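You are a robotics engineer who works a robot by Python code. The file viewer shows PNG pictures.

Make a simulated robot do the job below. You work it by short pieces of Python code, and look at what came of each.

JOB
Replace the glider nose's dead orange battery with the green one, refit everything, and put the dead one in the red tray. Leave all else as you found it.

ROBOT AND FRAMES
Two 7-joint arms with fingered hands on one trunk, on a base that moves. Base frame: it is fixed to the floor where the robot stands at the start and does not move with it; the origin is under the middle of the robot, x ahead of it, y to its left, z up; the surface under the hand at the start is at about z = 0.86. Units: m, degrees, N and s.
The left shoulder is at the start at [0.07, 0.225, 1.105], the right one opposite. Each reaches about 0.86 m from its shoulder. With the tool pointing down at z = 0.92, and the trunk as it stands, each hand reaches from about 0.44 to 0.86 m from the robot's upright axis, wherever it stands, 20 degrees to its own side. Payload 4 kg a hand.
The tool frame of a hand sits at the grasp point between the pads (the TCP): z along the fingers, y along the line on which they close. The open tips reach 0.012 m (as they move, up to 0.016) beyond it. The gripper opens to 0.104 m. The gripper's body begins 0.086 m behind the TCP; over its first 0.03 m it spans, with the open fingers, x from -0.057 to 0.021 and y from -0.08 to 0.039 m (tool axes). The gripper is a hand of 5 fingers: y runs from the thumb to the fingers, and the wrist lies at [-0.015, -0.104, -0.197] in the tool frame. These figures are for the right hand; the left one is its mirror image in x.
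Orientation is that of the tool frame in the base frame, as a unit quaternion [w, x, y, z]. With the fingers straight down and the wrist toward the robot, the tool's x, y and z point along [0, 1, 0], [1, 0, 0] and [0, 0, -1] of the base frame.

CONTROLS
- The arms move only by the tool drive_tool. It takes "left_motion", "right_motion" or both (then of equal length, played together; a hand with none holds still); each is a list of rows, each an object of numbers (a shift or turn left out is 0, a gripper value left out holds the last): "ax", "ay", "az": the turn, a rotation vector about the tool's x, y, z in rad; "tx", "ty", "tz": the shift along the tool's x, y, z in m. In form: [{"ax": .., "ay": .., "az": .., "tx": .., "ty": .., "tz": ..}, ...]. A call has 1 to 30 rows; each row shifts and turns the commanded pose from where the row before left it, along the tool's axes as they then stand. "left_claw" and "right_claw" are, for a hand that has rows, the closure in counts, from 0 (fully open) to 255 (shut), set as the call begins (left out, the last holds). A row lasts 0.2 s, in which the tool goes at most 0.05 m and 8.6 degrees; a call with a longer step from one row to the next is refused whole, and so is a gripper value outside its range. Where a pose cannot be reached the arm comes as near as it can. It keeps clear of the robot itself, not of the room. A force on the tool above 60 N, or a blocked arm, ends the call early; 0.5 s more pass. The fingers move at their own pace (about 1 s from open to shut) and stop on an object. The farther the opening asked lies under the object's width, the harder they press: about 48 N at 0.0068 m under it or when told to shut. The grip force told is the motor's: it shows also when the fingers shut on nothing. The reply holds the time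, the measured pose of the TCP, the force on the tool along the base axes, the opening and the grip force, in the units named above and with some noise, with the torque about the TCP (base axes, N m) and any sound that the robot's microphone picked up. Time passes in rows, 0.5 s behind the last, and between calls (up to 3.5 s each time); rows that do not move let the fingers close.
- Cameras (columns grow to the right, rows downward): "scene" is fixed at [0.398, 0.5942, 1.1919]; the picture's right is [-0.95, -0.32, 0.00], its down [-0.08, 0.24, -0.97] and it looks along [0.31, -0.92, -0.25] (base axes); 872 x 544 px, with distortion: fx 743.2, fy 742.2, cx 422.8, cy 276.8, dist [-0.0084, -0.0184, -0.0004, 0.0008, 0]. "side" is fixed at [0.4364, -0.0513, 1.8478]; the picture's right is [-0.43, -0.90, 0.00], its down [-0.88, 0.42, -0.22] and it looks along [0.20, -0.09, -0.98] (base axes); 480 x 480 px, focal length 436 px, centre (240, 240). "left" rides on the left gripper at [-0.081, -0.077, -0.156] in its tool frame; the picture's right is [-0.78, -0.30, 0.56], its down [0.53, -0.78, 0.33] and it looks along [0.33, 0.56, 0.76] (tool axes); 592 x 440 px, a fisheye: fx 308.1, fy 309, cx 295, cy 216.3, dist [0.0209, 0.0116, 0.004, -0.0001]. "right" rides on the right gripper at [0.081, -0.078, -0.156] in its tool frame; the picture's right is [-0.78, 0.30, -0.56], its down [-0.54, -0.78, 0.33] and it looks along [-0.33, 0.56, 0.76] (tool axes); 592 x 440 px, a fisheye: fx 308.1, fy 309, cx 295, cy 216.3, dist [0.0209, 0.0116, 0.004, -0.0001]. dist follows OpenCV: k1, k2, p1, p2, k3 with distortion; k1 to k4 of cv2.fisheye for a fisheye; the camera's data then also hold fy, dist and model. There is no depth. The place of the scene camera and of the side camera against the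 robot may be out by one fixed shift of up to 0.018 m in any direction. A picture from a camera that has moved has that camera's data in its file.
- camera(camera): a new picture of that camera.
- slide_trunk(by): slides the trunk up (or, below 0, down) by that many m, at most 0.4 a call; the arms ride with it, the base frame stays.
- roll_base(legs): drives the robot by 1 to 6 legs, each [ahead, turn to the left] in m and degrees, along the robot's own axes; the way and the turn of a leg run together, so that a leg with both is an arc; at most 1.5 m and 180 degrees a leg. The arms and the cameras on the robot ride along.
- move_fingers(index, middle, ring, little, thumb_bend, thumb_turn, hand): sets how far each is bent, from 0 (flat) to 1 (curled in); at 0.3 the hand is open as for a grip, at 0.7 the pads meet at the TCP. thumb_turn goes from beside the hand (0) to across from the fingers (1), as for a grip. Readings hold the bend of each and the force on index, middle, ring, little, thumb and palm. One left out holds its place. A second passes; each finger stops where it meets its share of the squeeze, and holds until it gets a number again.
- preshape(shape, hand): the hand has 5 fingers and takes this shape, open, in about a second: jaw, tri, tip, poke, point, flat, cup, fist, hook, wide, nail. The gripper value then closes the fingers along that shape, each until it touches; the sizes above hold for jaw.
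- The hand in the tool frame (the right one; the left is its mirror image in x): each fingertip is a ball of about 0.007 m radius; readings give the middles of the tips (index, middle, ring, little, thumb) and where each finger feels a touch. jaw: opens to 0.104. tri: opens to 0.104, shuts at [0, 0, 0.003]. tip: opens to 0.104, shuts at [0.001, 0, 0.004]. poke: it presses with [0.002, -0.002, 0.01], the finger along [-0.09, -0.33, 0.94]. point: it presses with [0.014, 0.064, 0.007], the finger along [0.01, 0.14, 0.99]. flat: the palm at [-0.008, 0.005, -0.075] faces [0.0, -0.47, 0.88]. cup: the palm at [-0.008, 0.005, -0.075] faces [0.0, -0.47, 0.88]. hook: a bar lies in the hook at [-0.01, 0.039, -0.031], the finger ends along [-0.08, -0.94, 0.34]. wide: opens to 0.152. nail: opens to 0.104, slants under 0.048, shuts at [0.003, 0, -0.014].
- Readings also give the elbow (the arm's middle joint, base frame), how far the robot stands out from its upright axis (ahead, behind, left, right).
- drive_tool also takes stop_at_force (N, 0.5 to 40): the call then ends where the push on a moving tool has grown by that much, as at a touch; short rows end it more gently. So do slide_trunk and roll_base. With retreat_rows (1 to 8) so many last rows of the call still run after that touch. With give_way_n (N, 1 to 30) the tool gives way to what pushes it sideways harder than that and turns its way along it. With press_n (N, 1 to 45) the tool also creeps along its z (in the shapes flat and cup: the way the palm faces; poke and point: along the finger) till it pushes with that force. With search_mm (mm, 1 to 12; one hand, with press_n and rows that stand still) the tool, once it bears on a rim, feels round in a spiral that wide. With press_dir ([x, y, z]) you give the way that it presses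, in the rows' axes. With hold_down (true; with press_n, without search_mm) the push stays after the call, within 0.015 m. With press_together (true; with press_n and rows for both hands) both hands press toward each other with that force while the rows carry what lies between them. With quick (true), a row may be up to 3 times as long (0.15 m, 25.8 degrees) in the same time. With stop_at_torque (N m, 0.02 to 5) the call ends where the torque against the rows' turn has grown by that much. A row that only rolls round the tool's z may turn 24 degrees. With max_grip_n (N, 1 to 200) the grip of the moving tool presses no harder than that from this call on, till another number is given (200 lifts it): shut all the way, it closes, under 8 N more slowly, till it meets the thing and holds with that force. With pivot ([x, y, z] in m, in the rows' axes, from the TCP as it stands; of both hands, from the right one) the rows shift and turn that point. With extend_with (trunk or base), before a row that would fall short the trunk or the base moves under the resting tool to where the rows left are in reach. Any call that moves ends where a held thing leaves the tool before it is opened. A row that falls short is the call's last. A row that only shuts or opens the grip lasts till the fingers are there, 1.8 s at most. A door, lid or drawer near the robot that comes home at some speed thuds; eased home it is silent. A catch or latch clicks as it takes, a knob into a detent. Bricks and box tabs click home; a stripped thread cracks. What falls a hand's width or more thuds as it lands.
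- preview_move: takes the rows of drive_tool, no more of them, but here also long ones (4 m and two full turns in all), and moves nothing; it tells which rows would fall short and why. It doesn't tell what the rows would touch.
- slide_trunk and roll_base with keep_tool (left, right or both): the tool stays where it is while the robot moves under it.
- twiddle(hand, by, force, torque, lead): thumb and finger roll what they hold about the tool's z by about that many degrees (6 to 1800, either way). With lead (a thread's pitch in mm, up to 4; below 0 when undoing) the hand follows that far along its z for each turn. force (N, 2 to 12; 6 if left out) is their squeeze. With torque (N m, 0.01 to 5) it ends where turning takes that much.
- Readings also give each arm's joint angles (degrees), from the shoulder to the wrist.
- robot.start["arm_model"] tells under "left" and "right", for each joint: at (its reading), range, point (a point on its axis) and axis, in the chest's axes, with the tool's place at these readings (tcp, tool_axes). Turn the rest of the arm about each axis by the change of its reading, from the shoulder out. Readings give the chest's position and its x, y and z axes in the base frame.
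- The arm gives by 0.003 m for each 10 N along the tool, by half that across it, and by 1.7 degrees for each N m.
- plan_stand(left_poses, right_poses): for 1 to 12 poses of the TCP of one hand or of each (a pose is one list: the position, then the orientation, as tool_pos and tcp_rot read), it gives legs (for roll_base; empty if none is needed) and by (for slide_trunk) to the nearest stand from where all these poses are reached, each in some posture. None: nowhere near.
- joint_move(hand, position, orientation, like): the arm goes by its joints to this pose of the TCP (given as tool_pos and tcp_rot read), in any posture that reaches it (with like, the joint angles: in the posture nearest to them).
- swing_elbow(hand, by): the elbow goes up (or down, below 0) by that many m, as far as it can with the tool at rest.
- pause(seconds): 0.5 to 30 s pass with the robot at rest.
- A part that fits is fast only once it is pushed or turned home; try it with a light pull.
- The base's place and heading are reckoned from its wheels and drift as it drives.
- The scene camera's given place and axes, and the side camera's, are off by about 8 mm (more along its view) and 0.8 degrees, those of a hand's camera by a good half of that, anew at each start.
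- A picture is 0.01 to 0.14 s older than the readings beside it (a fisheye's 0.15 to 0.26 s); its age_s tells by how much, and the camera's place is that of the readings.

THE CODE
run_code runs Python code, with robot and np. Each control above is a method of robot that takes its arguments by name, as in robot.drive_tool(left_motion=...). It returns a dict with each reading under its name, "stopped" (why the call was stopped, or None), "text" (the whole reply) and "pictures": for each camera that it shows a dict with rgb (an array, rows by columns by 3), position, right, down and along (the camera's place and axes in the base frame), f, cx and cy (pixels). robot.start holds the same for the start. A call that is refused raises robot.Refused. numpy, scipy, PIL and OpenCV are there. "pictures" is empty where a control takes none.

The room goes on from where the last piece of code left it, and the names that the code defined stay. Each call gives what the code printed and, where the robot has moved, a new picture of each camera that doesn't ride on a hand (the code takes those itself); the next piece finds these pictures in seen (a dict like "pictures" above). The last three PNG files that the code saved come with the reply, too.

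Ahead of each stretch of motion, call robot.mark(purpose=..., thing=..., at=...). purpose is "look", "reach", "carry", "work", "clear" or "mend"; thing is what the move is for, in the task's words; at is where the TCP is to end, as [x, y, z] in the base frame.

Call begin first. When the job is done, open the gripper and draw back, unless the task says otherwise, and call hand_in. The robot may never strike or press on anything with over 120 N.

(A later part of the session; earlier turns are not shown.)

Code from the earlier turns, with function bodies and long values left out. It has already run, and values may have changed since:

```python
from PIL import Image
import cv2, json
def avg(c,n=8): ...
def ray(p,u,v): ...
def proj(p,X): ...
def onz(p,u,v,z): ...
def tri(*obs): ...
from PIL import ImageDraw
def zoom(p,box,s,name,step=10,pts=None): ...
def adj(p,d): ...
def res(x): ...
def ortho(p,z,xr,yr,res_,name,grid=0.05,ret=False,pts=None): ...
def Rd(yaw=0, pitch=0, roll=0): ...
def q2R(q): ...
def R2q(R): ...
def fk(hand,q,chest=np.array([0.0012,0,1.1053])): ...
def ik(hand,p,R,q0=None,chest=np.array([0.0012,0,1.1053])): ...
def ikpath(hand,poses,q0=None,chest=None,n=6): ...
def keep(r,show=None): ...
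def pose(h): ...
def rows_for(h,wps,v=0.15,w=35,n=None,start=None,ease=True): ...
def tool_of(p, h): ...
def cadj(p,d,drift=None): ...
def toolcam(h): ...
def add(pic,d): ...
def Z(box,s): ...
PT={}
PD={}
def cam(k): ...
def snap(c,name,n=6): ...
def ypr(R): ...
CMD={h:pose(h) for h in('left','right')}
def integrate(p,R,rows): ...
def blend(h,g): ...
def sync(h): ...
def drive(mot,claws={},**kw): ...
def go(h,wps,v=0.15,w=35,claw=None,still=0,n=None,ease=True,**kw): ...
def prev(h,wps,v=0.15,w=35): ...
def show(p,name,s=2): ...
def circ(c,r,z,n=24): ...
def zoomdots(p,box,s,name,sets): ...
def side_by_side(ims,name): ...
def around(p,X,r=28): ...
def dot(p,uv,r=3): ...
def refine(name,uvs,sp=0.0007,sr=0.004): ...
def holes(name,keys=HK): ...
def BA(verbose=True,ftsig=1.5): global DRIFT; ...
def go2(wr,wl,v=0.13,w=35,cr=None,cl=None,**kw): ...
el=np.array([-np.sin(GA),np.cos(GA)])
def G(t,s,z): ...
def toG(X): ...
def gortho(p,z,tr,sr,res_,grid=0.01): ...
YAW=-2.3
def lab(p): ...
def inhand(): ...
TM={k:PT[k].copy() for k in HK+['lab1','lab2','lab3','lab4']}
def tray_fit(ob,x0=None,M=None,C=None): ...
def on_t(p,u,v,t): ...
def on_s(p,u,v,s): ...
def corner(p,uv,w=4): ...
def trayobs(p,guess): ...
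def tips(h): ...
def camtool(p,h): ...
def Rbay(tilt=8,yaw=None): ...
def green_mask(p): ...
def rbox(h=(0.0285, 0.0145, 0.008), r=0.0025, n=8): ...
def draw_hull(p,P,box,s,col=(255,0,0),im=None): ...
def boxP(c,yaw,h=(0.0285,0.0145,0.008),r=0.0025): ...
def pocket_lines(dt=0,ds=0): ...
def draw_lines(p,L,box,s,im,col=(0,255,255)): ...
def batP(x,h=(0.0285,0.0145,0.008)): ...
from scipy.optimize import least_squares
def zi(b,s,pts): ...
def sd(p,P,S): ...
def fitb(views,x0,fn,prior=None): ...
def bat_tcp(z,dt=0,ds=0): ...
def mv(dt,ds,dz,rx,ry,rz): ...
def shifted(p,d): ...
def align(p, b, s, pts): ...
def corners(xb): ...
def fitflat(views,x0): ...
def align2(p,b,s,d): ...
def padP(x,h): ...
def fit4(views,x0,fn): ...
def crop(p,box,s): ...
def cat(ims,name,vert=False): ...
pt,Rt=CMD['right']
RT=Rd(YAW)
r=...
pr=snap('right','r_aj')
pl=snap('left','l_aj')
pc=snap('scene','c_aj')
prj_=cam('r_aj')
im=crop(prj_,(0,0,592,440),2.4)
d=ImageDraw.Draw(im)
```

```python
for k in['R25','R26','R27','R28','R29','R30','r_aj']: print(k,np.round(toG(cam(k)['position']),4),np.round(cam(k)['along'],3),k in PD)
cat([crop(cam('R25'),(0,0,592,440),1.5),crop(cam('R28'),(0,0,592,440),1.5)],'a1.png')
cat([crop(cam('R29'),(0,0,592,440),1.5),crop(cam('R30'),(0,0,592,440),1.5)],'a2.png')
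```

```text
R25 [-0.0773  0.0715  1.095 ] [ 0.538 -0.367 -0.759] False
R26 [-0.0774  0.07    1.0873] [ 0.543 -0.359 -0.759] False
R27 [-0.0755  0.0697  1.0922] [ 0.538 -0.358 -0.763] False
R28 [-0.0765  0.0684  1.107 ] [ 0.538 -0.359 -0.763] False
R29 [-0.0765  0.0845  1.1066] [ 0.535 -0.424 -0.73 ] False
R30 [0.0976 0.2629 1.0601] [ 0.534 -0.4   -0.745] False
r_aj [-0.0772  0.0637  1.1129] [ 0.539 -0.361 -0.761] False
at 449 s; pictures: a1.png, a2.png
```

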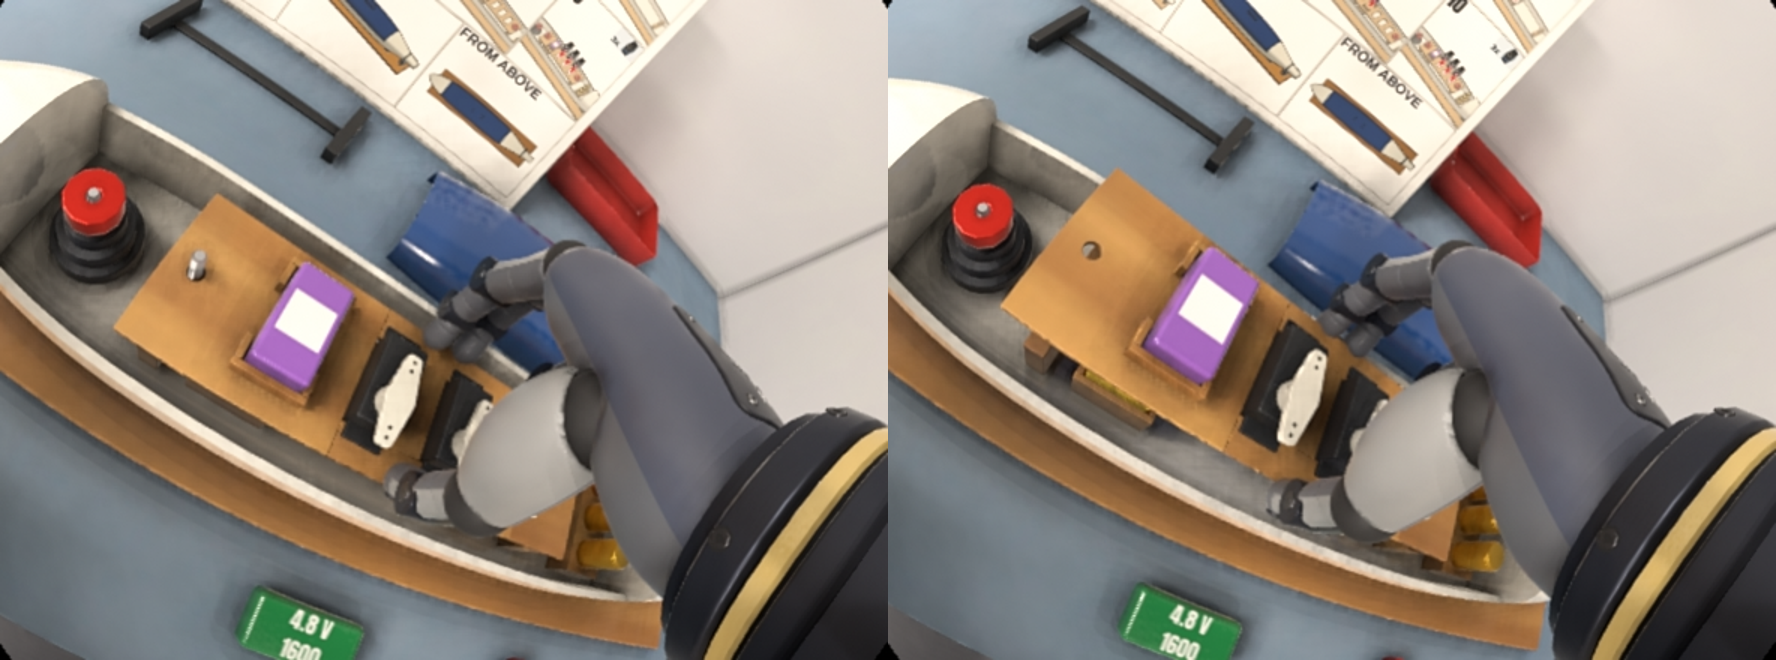

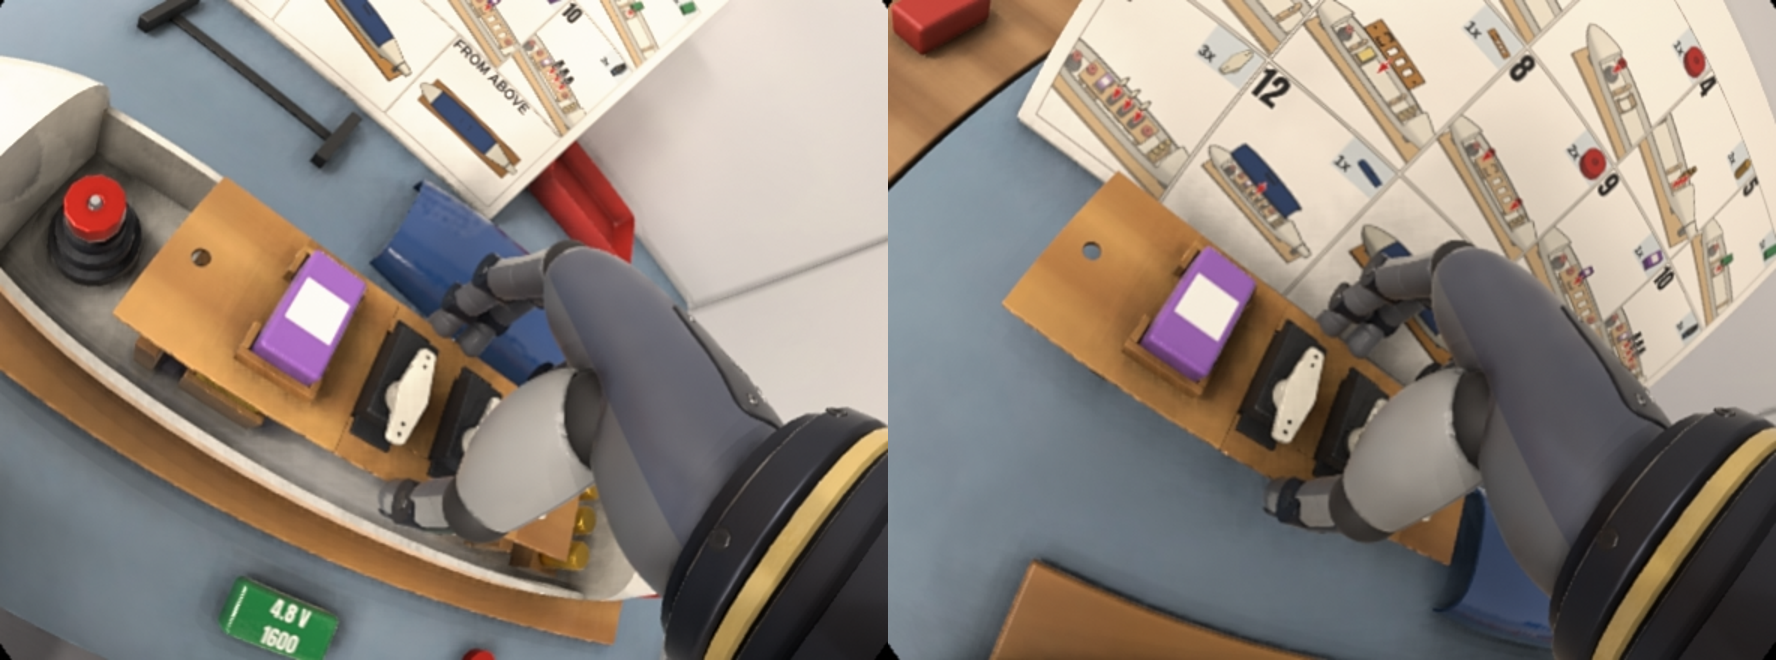

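```python
def patch(p,X,half,res):
    n=int(half/res);g=np.arange(-n,n+1)*res;B,A=np.meshgrid(g,g)
    uv=proj(p,np.stack([X[0]+A.ravel(),X[1]+B.ravel(),np.full(A.size,X[2])],1)).astype(np.float32)
    return cv2.remap(p['rgb'],uv[:,0].reshape(A.shape),uv[:,1].reshape(A.shape),cv2.INTER_CUBIC)
def match(ref,cur,X,half=0.015,sr=0.005,res=0.0002):
    a=patch(ref,X,half,res);b=patch(cur,X,half+sr,res)
    m=cv2.matchTemplate(b,a,cv2.TM_CCOEFF_NORMED);j,i=np.unravel_index(m.argmax(),m.shape);c=(m.shape[0]-1)/2
    return np.array([(j-c)*res,(i-c)*res,0]),m.max()
R25=cam('R25')
def regto(ref,cur,XS,verbose=True):
    U=[];X=[]
    for x,h in XS:
        d,s=match(ref,cur,x,h)
        if verbose: print('  ',np.round(x,3),np.round(d[:2]*1000,1),round(s,2))
        if s>0.8: U.append(proj(cur,np.array([x+d]))[0]);X.append(x)
    U=np.array(U);X=np.array(X)
    f=lambda e:np.r_[((proj(cadj(cur,e),X)-U)/0.3).ravel(),e[:3]/0.001,e[3:]/0.006]
    s=least_squares(f,np.zeros(6),x_scale=1e-3,loss='soft_l1');print('corr',s.x.round(4),'rms',np.sqrt(np.mean((s.fun[:-6]*0.3)**2)).round(2))
    return cadj(cur,s.x)
def R25pt(x,y,z): return onz(R25,x/1.5-.5,y/1.5-.5,z)
STAT=[(R25pt(94,195,0.930),0.015),(R25pt(658,645,0.870),0.012),(R25pt(172,18,0.871),0.035),(R25pt(345,135,0.871),0.035),(R25pt(612,553,0.935),0.007),(R25pt(105,100,0.924),0.012),(R25pt(510,205,0.866),0.02),(R25pt(392,258,0.863),0.015),(R25pt(655,258,0.895),0.02),(R25pt(640,600,0.9235),0.010)]
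cur=regto(R25,cam('r_aj'),STAT)
ims=[]
for k in['t_ff','t_fn','t_rn','holeF']:
    a=Image.fromarray(patch(R25,TM[k],0.008,0.00005));b=Image.fromarray(patch(cur,TM[k]+[0,0,0.0255],0.008,0.00005))
    for im in(a,b):
        d=ImageDraw.Draw(im)
        for i in range(0,321,20): d.line([i,155,i,165],fill=(0,255,255));d.line([155,i,165,i],fill=(0,255,255))
    c=Image.new('RGB',(321,642));c.paste(a,(0,0));c.paste(b,(0,321));ims.append(c)
cat(ims,'a1.png')
```

```text
[ 0.599 -0.038  0.93 ] [-0.4 -2. ] 0.98
   [ 0.514 -0.518  0.87 ] [0.8 2.4] 0.9
   [0.773 0.053 0.871] [-0.8 -2.6] 0.52
   [ 0.768 -0.105  0.871] [-0.8 -1.4] 0.99
   [ 0.564 -0.335  0.935] [-0.4  1.6] 0.87
   [ 0.643 -0.004  0.924] [-1.2 -2.6] 0.98
   [ 0.826 -0.251  0.866] [-4.   1.2] 0.98
   [ 0.706 -0.177  0.863] [-1.2 -1.2] 0.87
   [ 0.887 -0.429  0.895] [-0.2  1. ] 0.98
   [ 0.543 -0.39   0.924] [0.4 2.4] 0.99
corr [ 0.0004 -0.0012 -0.0023 -0.0013 -0.0009 -0.0003] rms 0.41
at 449 s; pictures: a1.png
```

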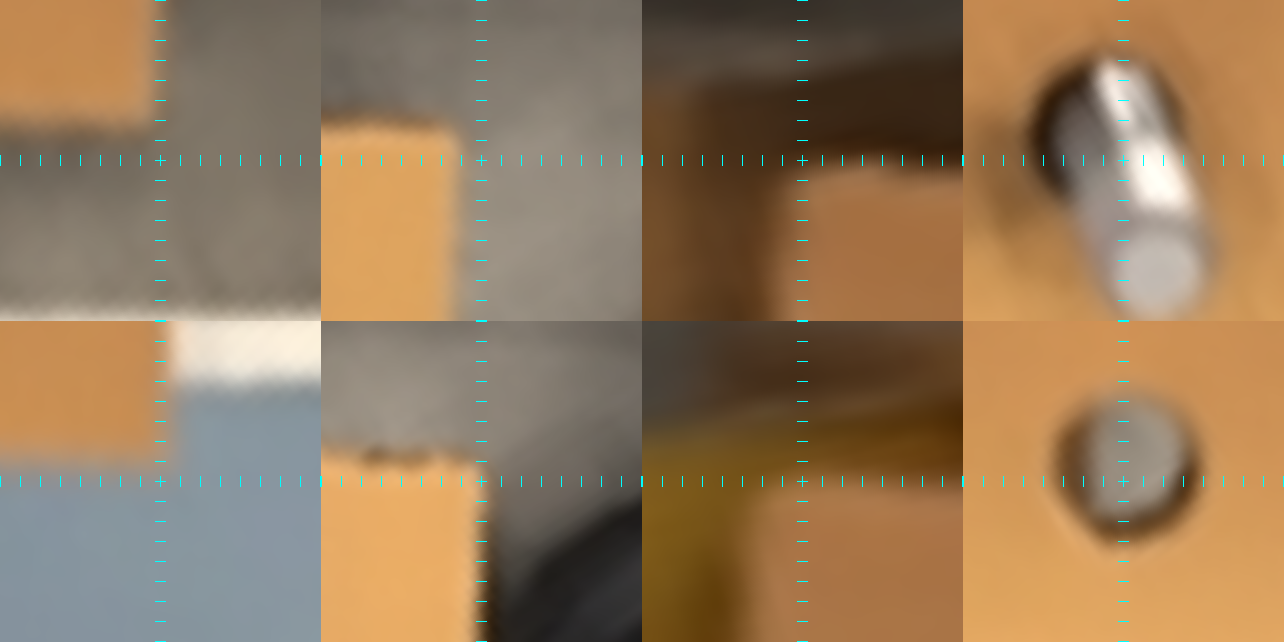

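```python
pt,Rt=CMD['right'];cb=pt+np.r_[0.016*el,0]
r=go('right',[mv(0.0003,-0.0003,-0.004,0,0,-0.17),mv(0.0003,-0.0003,-0.010,0,0,-0.17)],v=0.015,stop_at_force=2)
print(toG(pose('right')[0]))
pr=snap('right','r_ak');pl=snap('left','l_ak');pc=snap('scene','c_ak')
cur=regto(R25,pr,STAT,False)
def cmp(cur,dz,name):
    ims=[]
    for k in['t_ff','t_fn','t_rn','holeF']:
        a=Image.fromarray(patch(R25,TM[k],0.008,0.00005));b=Image.fromarray(patch(cur,TM[k]+[0,0,dz],0.008,0.00005))
        for im in(a,b):
            d=ImageDraw.Draw(im)
            for i in range(0,321,20): d.line([i,155,i,165],fill=(0,255,255));d.line([155,i,165,i],fill=(0,255,255))
        c=Image.new('RGB',(321,642));c.paste(a,(0,0));c.paste(b,(0,321));ims.append(c)
    cat(ims,name)
cmp(cur,0.0165,'a1.png');zoom(pc,(400,315,480,370),13,'a2.png');zoom(pl,(305,70,395,135),11,'a3.png')
```

```text
t=450.4 right pos [0.5939, -0.2049, 0.9434] ypr [-2.3, 0.2, 0.1] F [-0.9, 0.2, -2.3] Tq [0.01, 0.02, -0.03] w 0.0581 g 30.1 ff [15.4, 14.1, 0.1, 0.0, 29.6, 0.0]
   > right joints allow a turn about the tool's z of: [310.0, -40.0]
[ 0.0016 -0.0153  0.9434]
corr [-0.0009  0.0014 -0.0012  0.0005  0.0006 -0.0006] rms 0.87
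at 450 s; pictures: scene, side, a1.png, a2.png, a3.png
```

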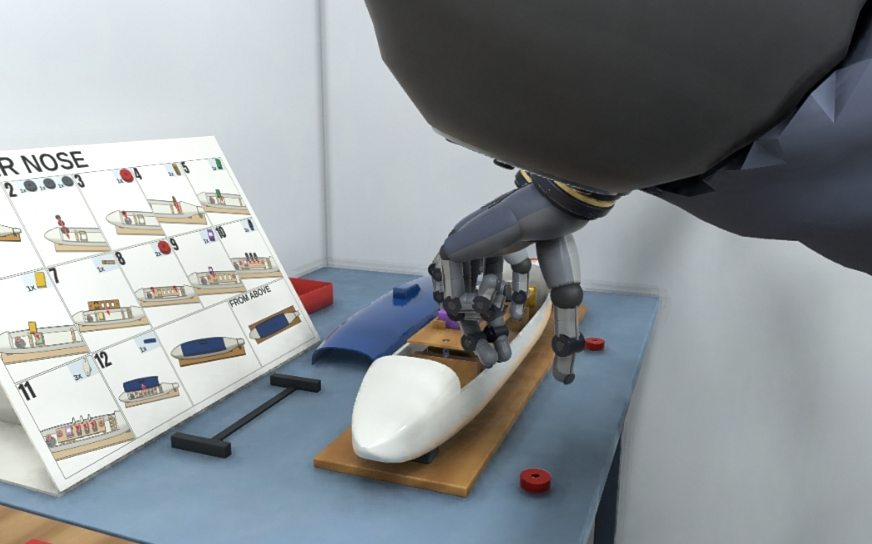

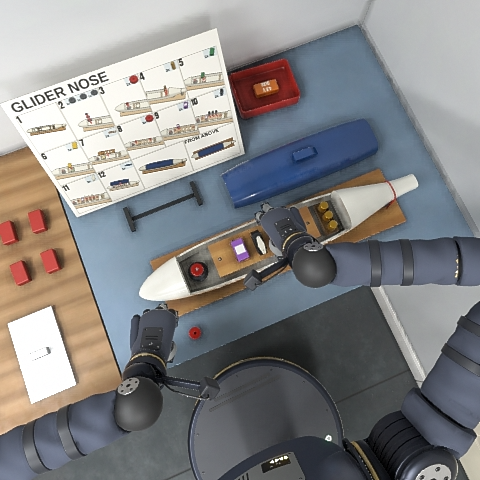

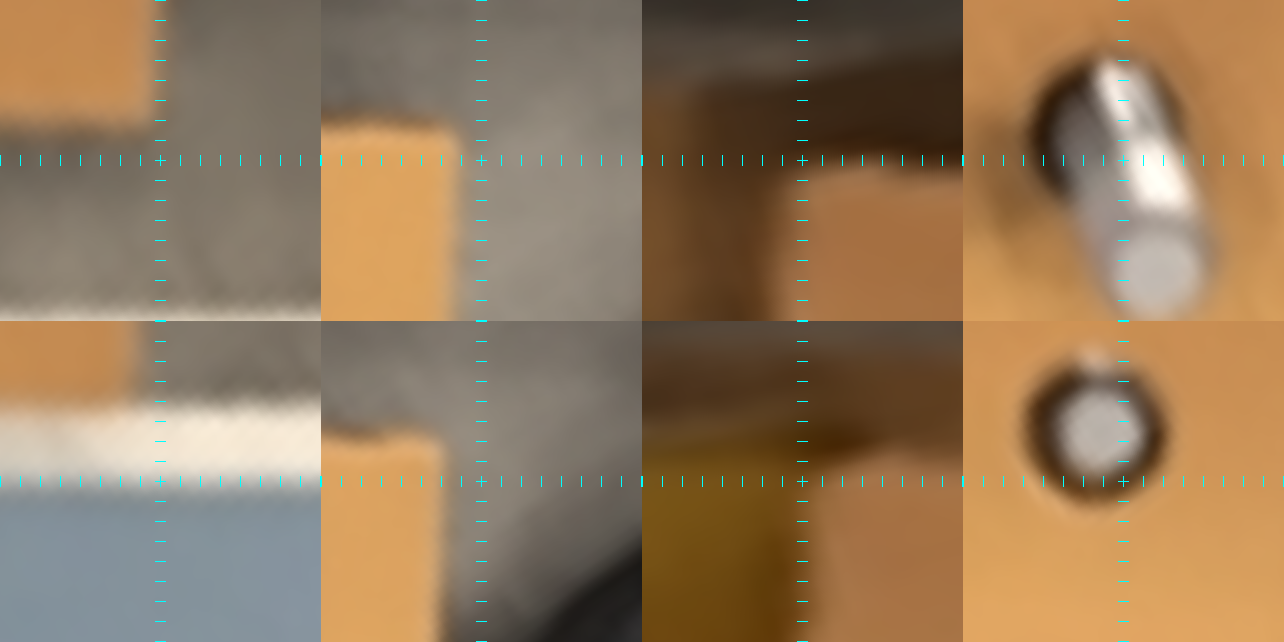

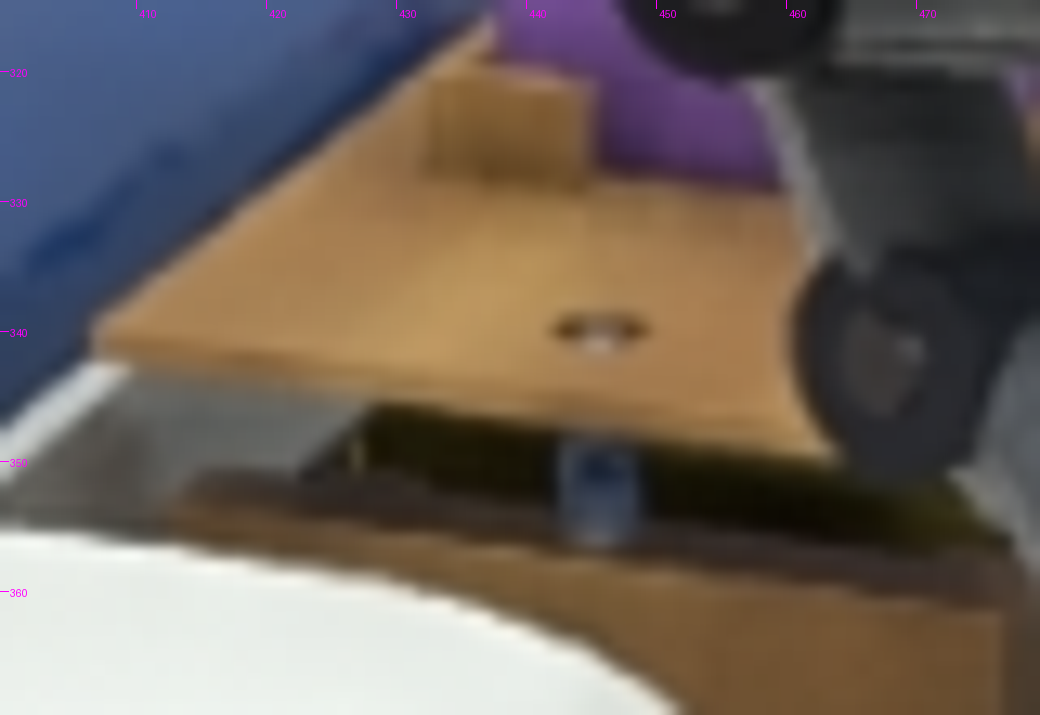

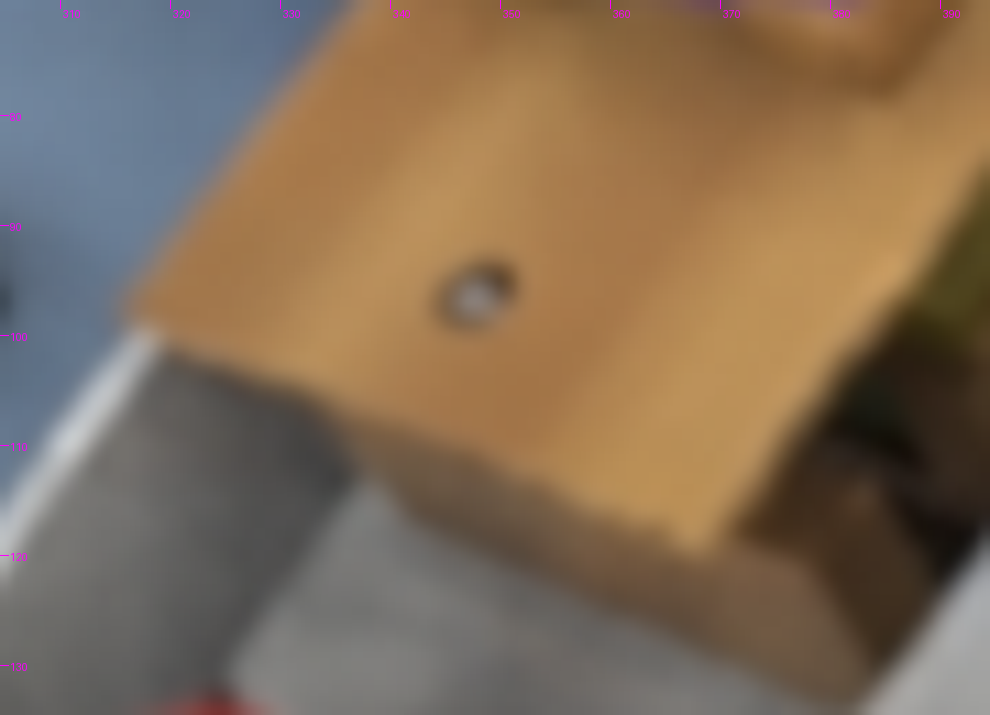

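```python
def shiftpx(a,b,uv,h=9,sr=8):
    A=cv2.resize(a['rgb'][uv[1]-h:uv[1]+h,uv[0]-h:uv[0]+h],None,fx=5,fy=5,interpolation=cv2.INTER_CUBIC);B=cv2.resize(b['rgb'][uv[1]-h-sr:uv[1]+h+sr,uv[0]-h-sr:uv[0]+h+sr],None,fx=5,fy=5,interpolation=cv2.INTER_CUBIC)
    m=cv2.matchTemplate(B,A,cv2.TM_CCOEFF_NORMED);j,i=np.unravel_index(m.argmax(),m.shape);return round(i/5-sr,1),round(j/5-sr,1),round(float(m.max()),2)
TF=[(150,228),(196,180),(252,283),(272,230)]
print([shiftpx(cam('r_aj'),cam('r_ak'),uv) for uv in TF])
pt,Rt=CMD['right'];cb=pt.copy()
r=go('right',[mv(0,0,-0.005,0,0,0)],v=0.008,stop_at_force=2)
pr=snap('right','r_al');print([shiftpx(cam('r_aj'),pr,uv) for uv in TF])
show(pr,'a1.png')
```

```text
[(np.float64(0.0), np.float64(0.0), 0.99), (np.float64(0.0), np.float64(0.2), 1.0), (np.float64(-0.2), np.float64(0.2), 0.99), (np.float64(0.0), np.float64(0.0), 1.0)]
t=451.7 right pos [0.5941, -0.2054, 0.9396] ypr [-2.3, 0.2, 0.1] F [-0.3, -0.1, -1.1] Tq [0.02, 0.0, -0.01] w 0.0581 g 30.2 ff [15.2, 14.0, 0.0, 0.0, 29.2, 0.1]
   > right joints allow a turn about the tool's z of: [310.0, -40.0]
[(np.float64(0.2), np.float64(-0.2), 0.99), (np.float64(0.2), np.float64(-0.4), 1.0), (np.float64(0.2), np.float64(0.0), 0.99), (np.float64(0.2), np.float64(0.0), 1.0)]
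at 452 s; pictures: scene, side, a1.png
```

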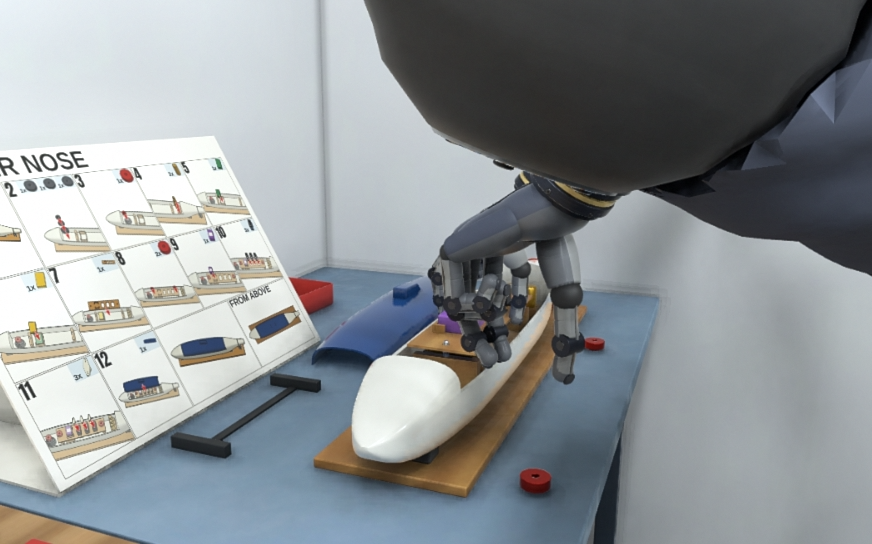

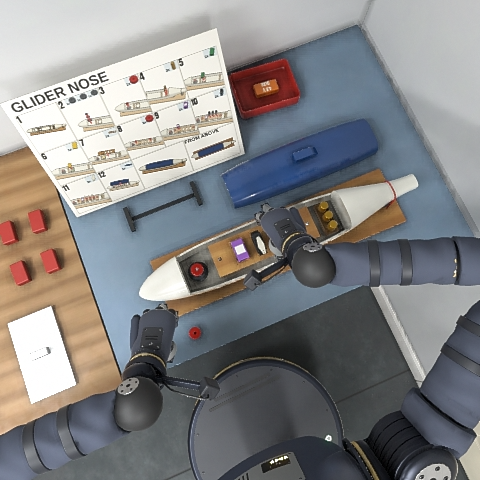

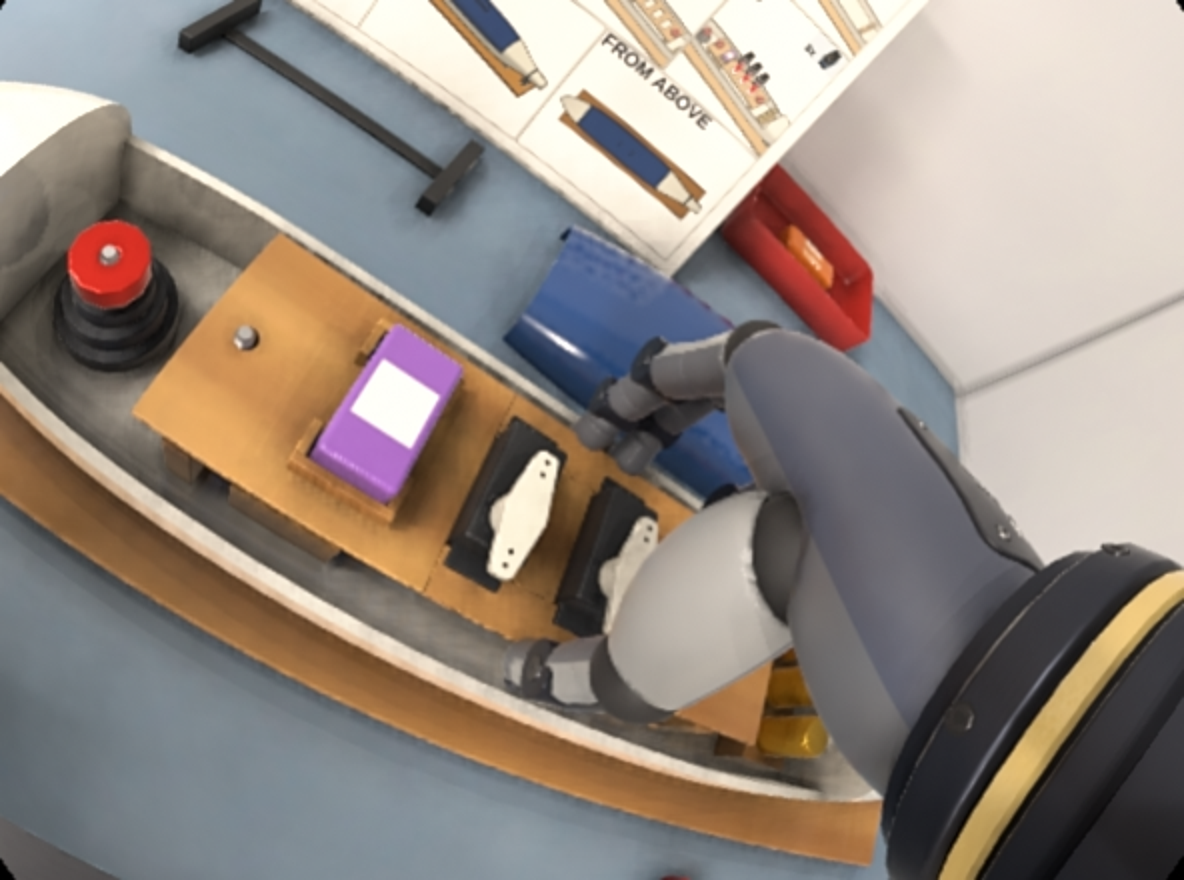

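```python
pt,Rt=CMD['right'];cb=pt.copy()
r=go('right',[mv(0,0,-0.0115,0,0,0)],v=0.009,stop_at_force=4)
print(toG(pose('right')[0]),r['right_touch'])
pr=snap('right','r_am');pc=snap('scene','c_am');print([shiftpx(cam('r_aj'),pr,uv) for uv in TF])
show(pr,'a1.png')
cat([crop(cam('S25'),(400,280,560,375),7),crop(pc,(400,280,560,375),7)],'a2.png',True)
cur=regto(R25,pr,STAT,False);cmp(cur,0,'a3.png')
```

```text
STOPPED: stopped in row 8 (right hand): the force on the tool changed by as much as was asked; the commanded pose now lies on the row's line, as far along as the tool got
t=454.1 right pos [0.5934, -0.2059, 0.929] ypr [-2.3, 0.2, 0.1] F [0.8, -0.4, 0.2] Tq [0.01, 0.02, -0.02] w 0.058 g 30.2 ff [14.9, 14.5, 0.0, 0.1, 29.5, 0.0]
   > right joints allow a turn about the tool's z of: [310.0, -40.0]
   > stopped in row 8 (right hand): the force on the tool changed by as much as was asked; the commanded pose now lies on the row's line, as far along as the tool got
[ 0.0011 -0.0164  0.929 ] [[0.0094, 0.0362, 0.004], [-0.0087, 0.0362, 0.0038], None, None, [-0.0005, -0.0354, 0.0029]]
[(np.float64(0.4), np.float64(0.8), 0.97), (np.float64(0.2), np.float64(0.4), 1.0), (np.float64(1.0), np.float64(1.0), 0.99), (np.float64(0.6), np.float64(0.4), 0.99)]
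corr [ 0.0004 -0.0022 -0.0018 -0.0051 -0.0039 -0.0079] rms 0.39
at 454 s; pictures: scene, side, a1.png, a2.png, a3.png
```

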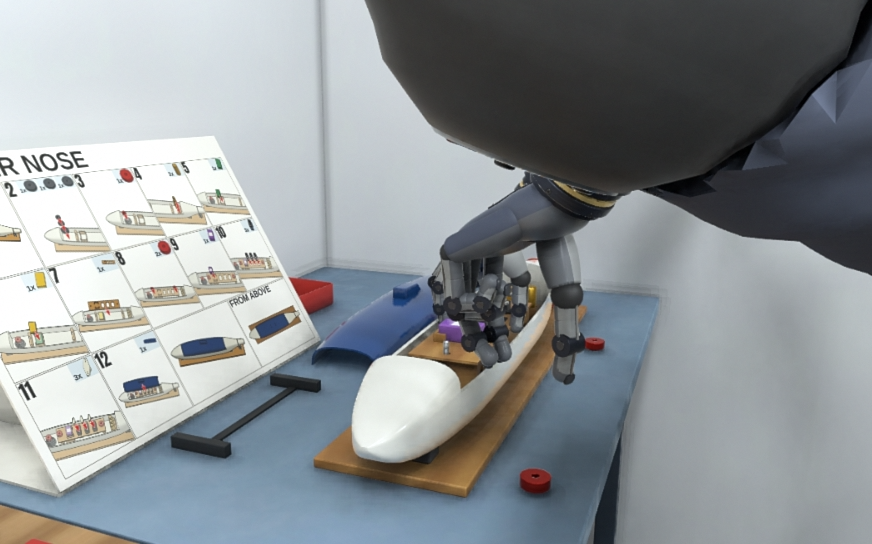

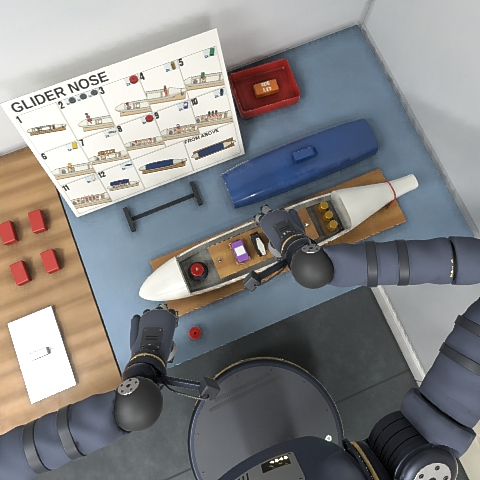

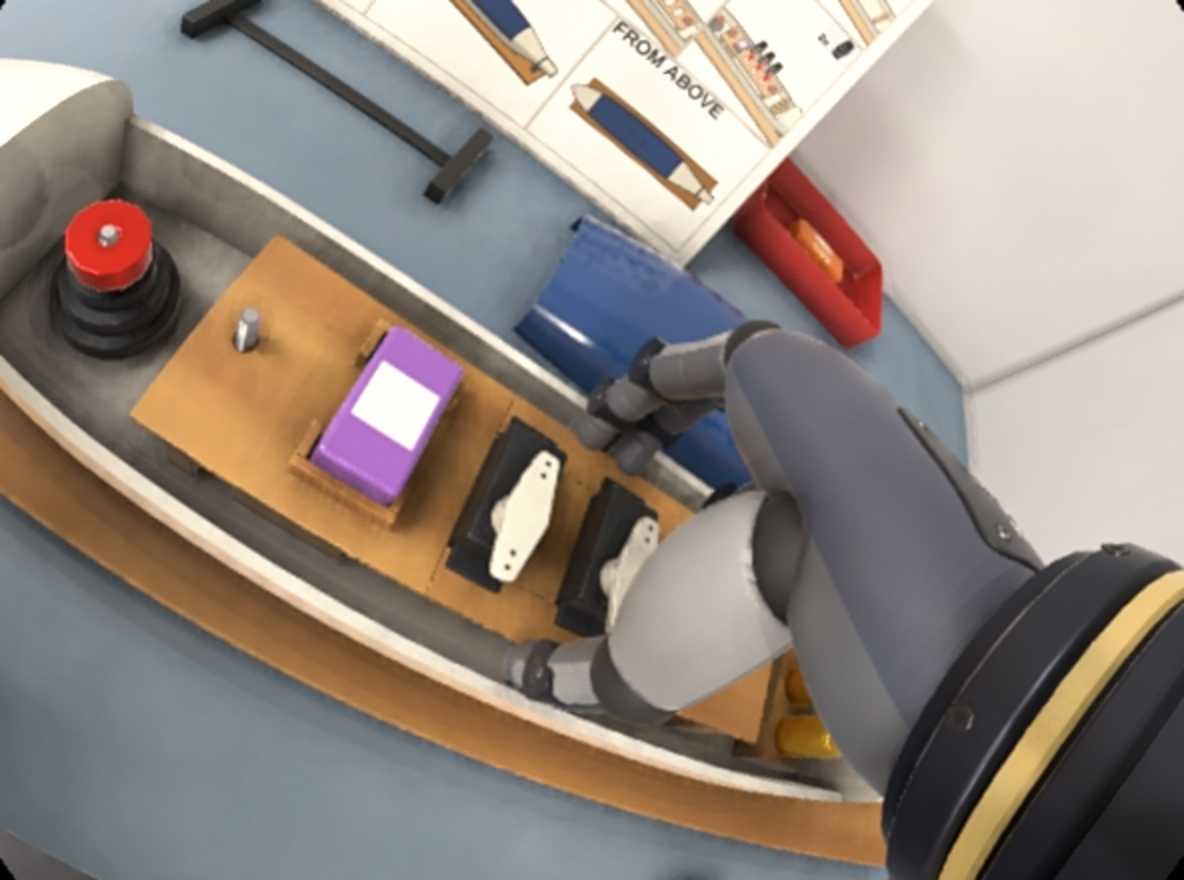

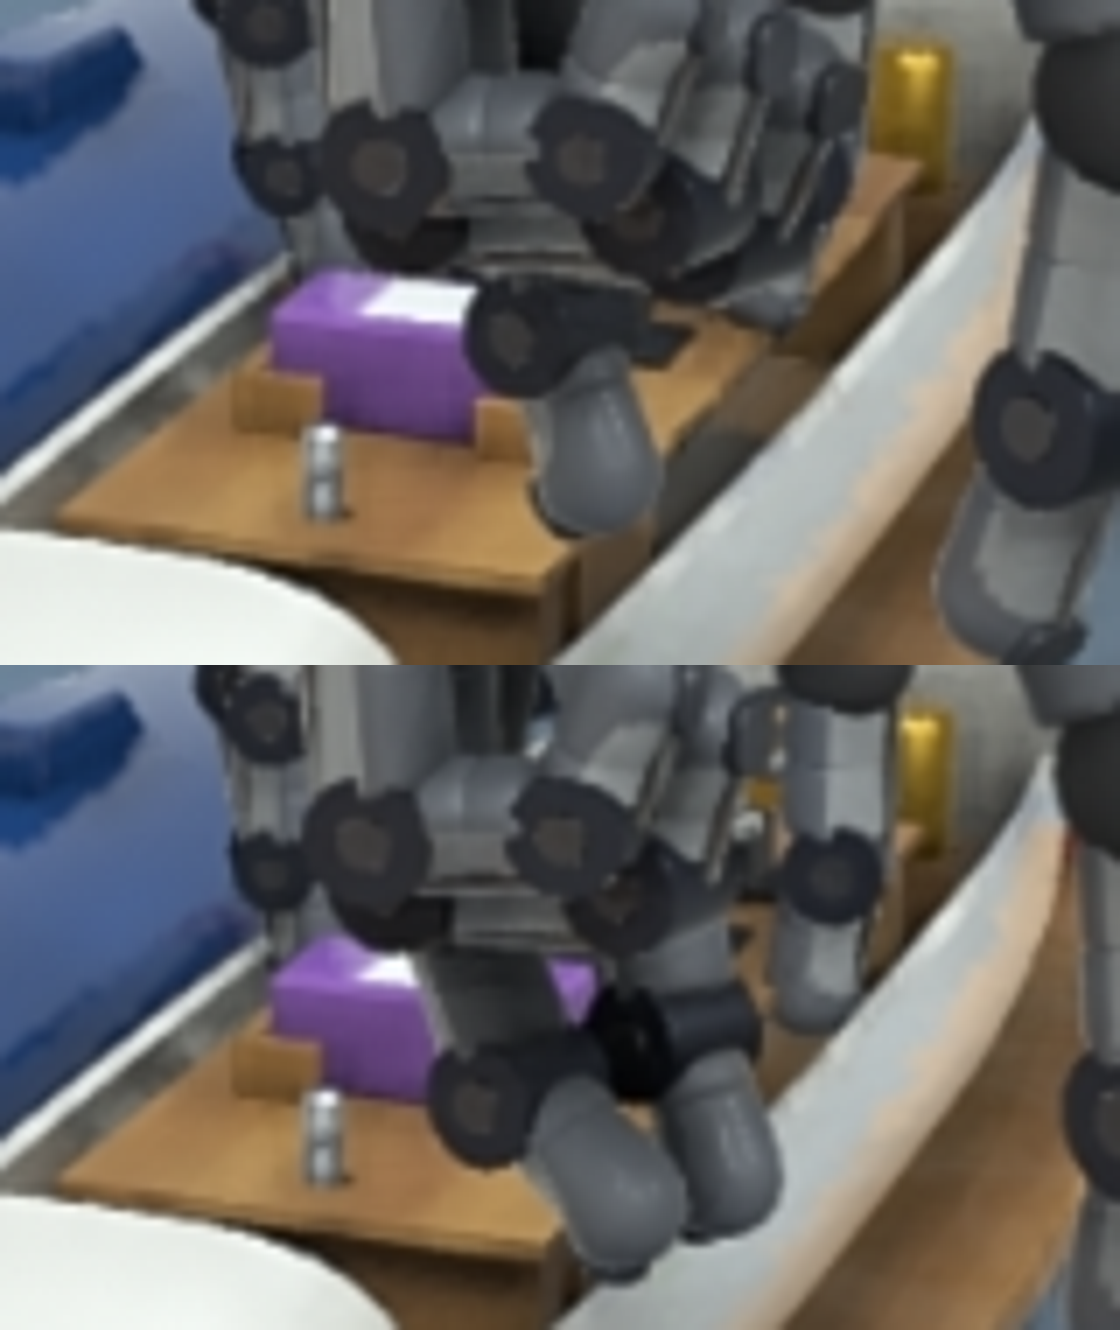

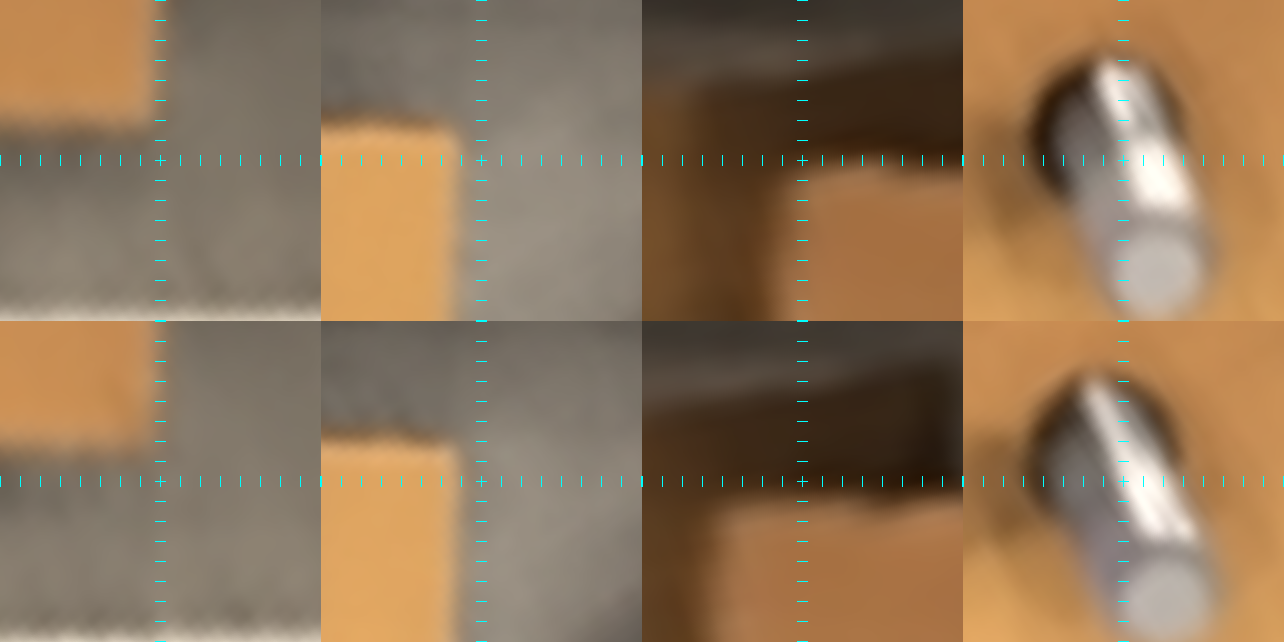

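```python
robot.mark(purpose='clear',thing='servo tray on its studs',at=[float(x) for x in G(0,-0.02,0.99)])
r=go('right',[],still=2,claw=83)
print(r['right_fingertips'],r['right_touch'])
pt,Rt=CMD['right'];cb=pt.copy()
r=go('right',[mv(0,0,0.006,0,0,0),mv(0,0,0.02,0,0,0),mv(0,-0.003,0.06,0,0,0)],v=0.045)
pr=snap('right','r_an');pc=snap('scene','c_an');ps=snap('side','s_an')
show(pr,'a1.png');zoom(ps,(180,190,360,300),7,'a2.png')
```

```text
t=455.4 right pos [0.5912, -0.2066, 0.9298] ypr [-2.3, 0.2, 0.1] F [-1.6, -1.0, 3.0] Tq [0.01, 0.1, -0.08] w 0.0717 g 0.0 ff [5.3, 9.8, 0.0, 0.0, 13.7, 0.1]
   > right joints allow a turn about the tool's z of: [310.0, -40.0]
[[0.0099, 0.0445, 0.0039], [-0.0093, 0.0431, 0.0043], [-0.0248, -0.0067, -0.0586], [-0.0366, -0.0075, -0.0645], [0.0003, -0.0404, 0.0027]] [[0.007, 0.0477, 0.0057], [-0.0098, 0.0471, 0.0063], None, None, [0.0016, -0.0442, 0.0047]]
t=457.4 right pos [0.592, -0.2089, 0.9901] ypr [-2.3, 0.2, 0.1] F [-0.4, 0.2, 0.2] Tq [0.01, 0.04, -0.01] w 0.0698 g 0.0 ff [0.0, 0.0, 0.1, 0.0, 0.0, 0.0]
   > right joints allow a turn about the tool's z of: [310.0, -40.0]
at 457 s; pictures: scene, side, a1.png, a2.png
```

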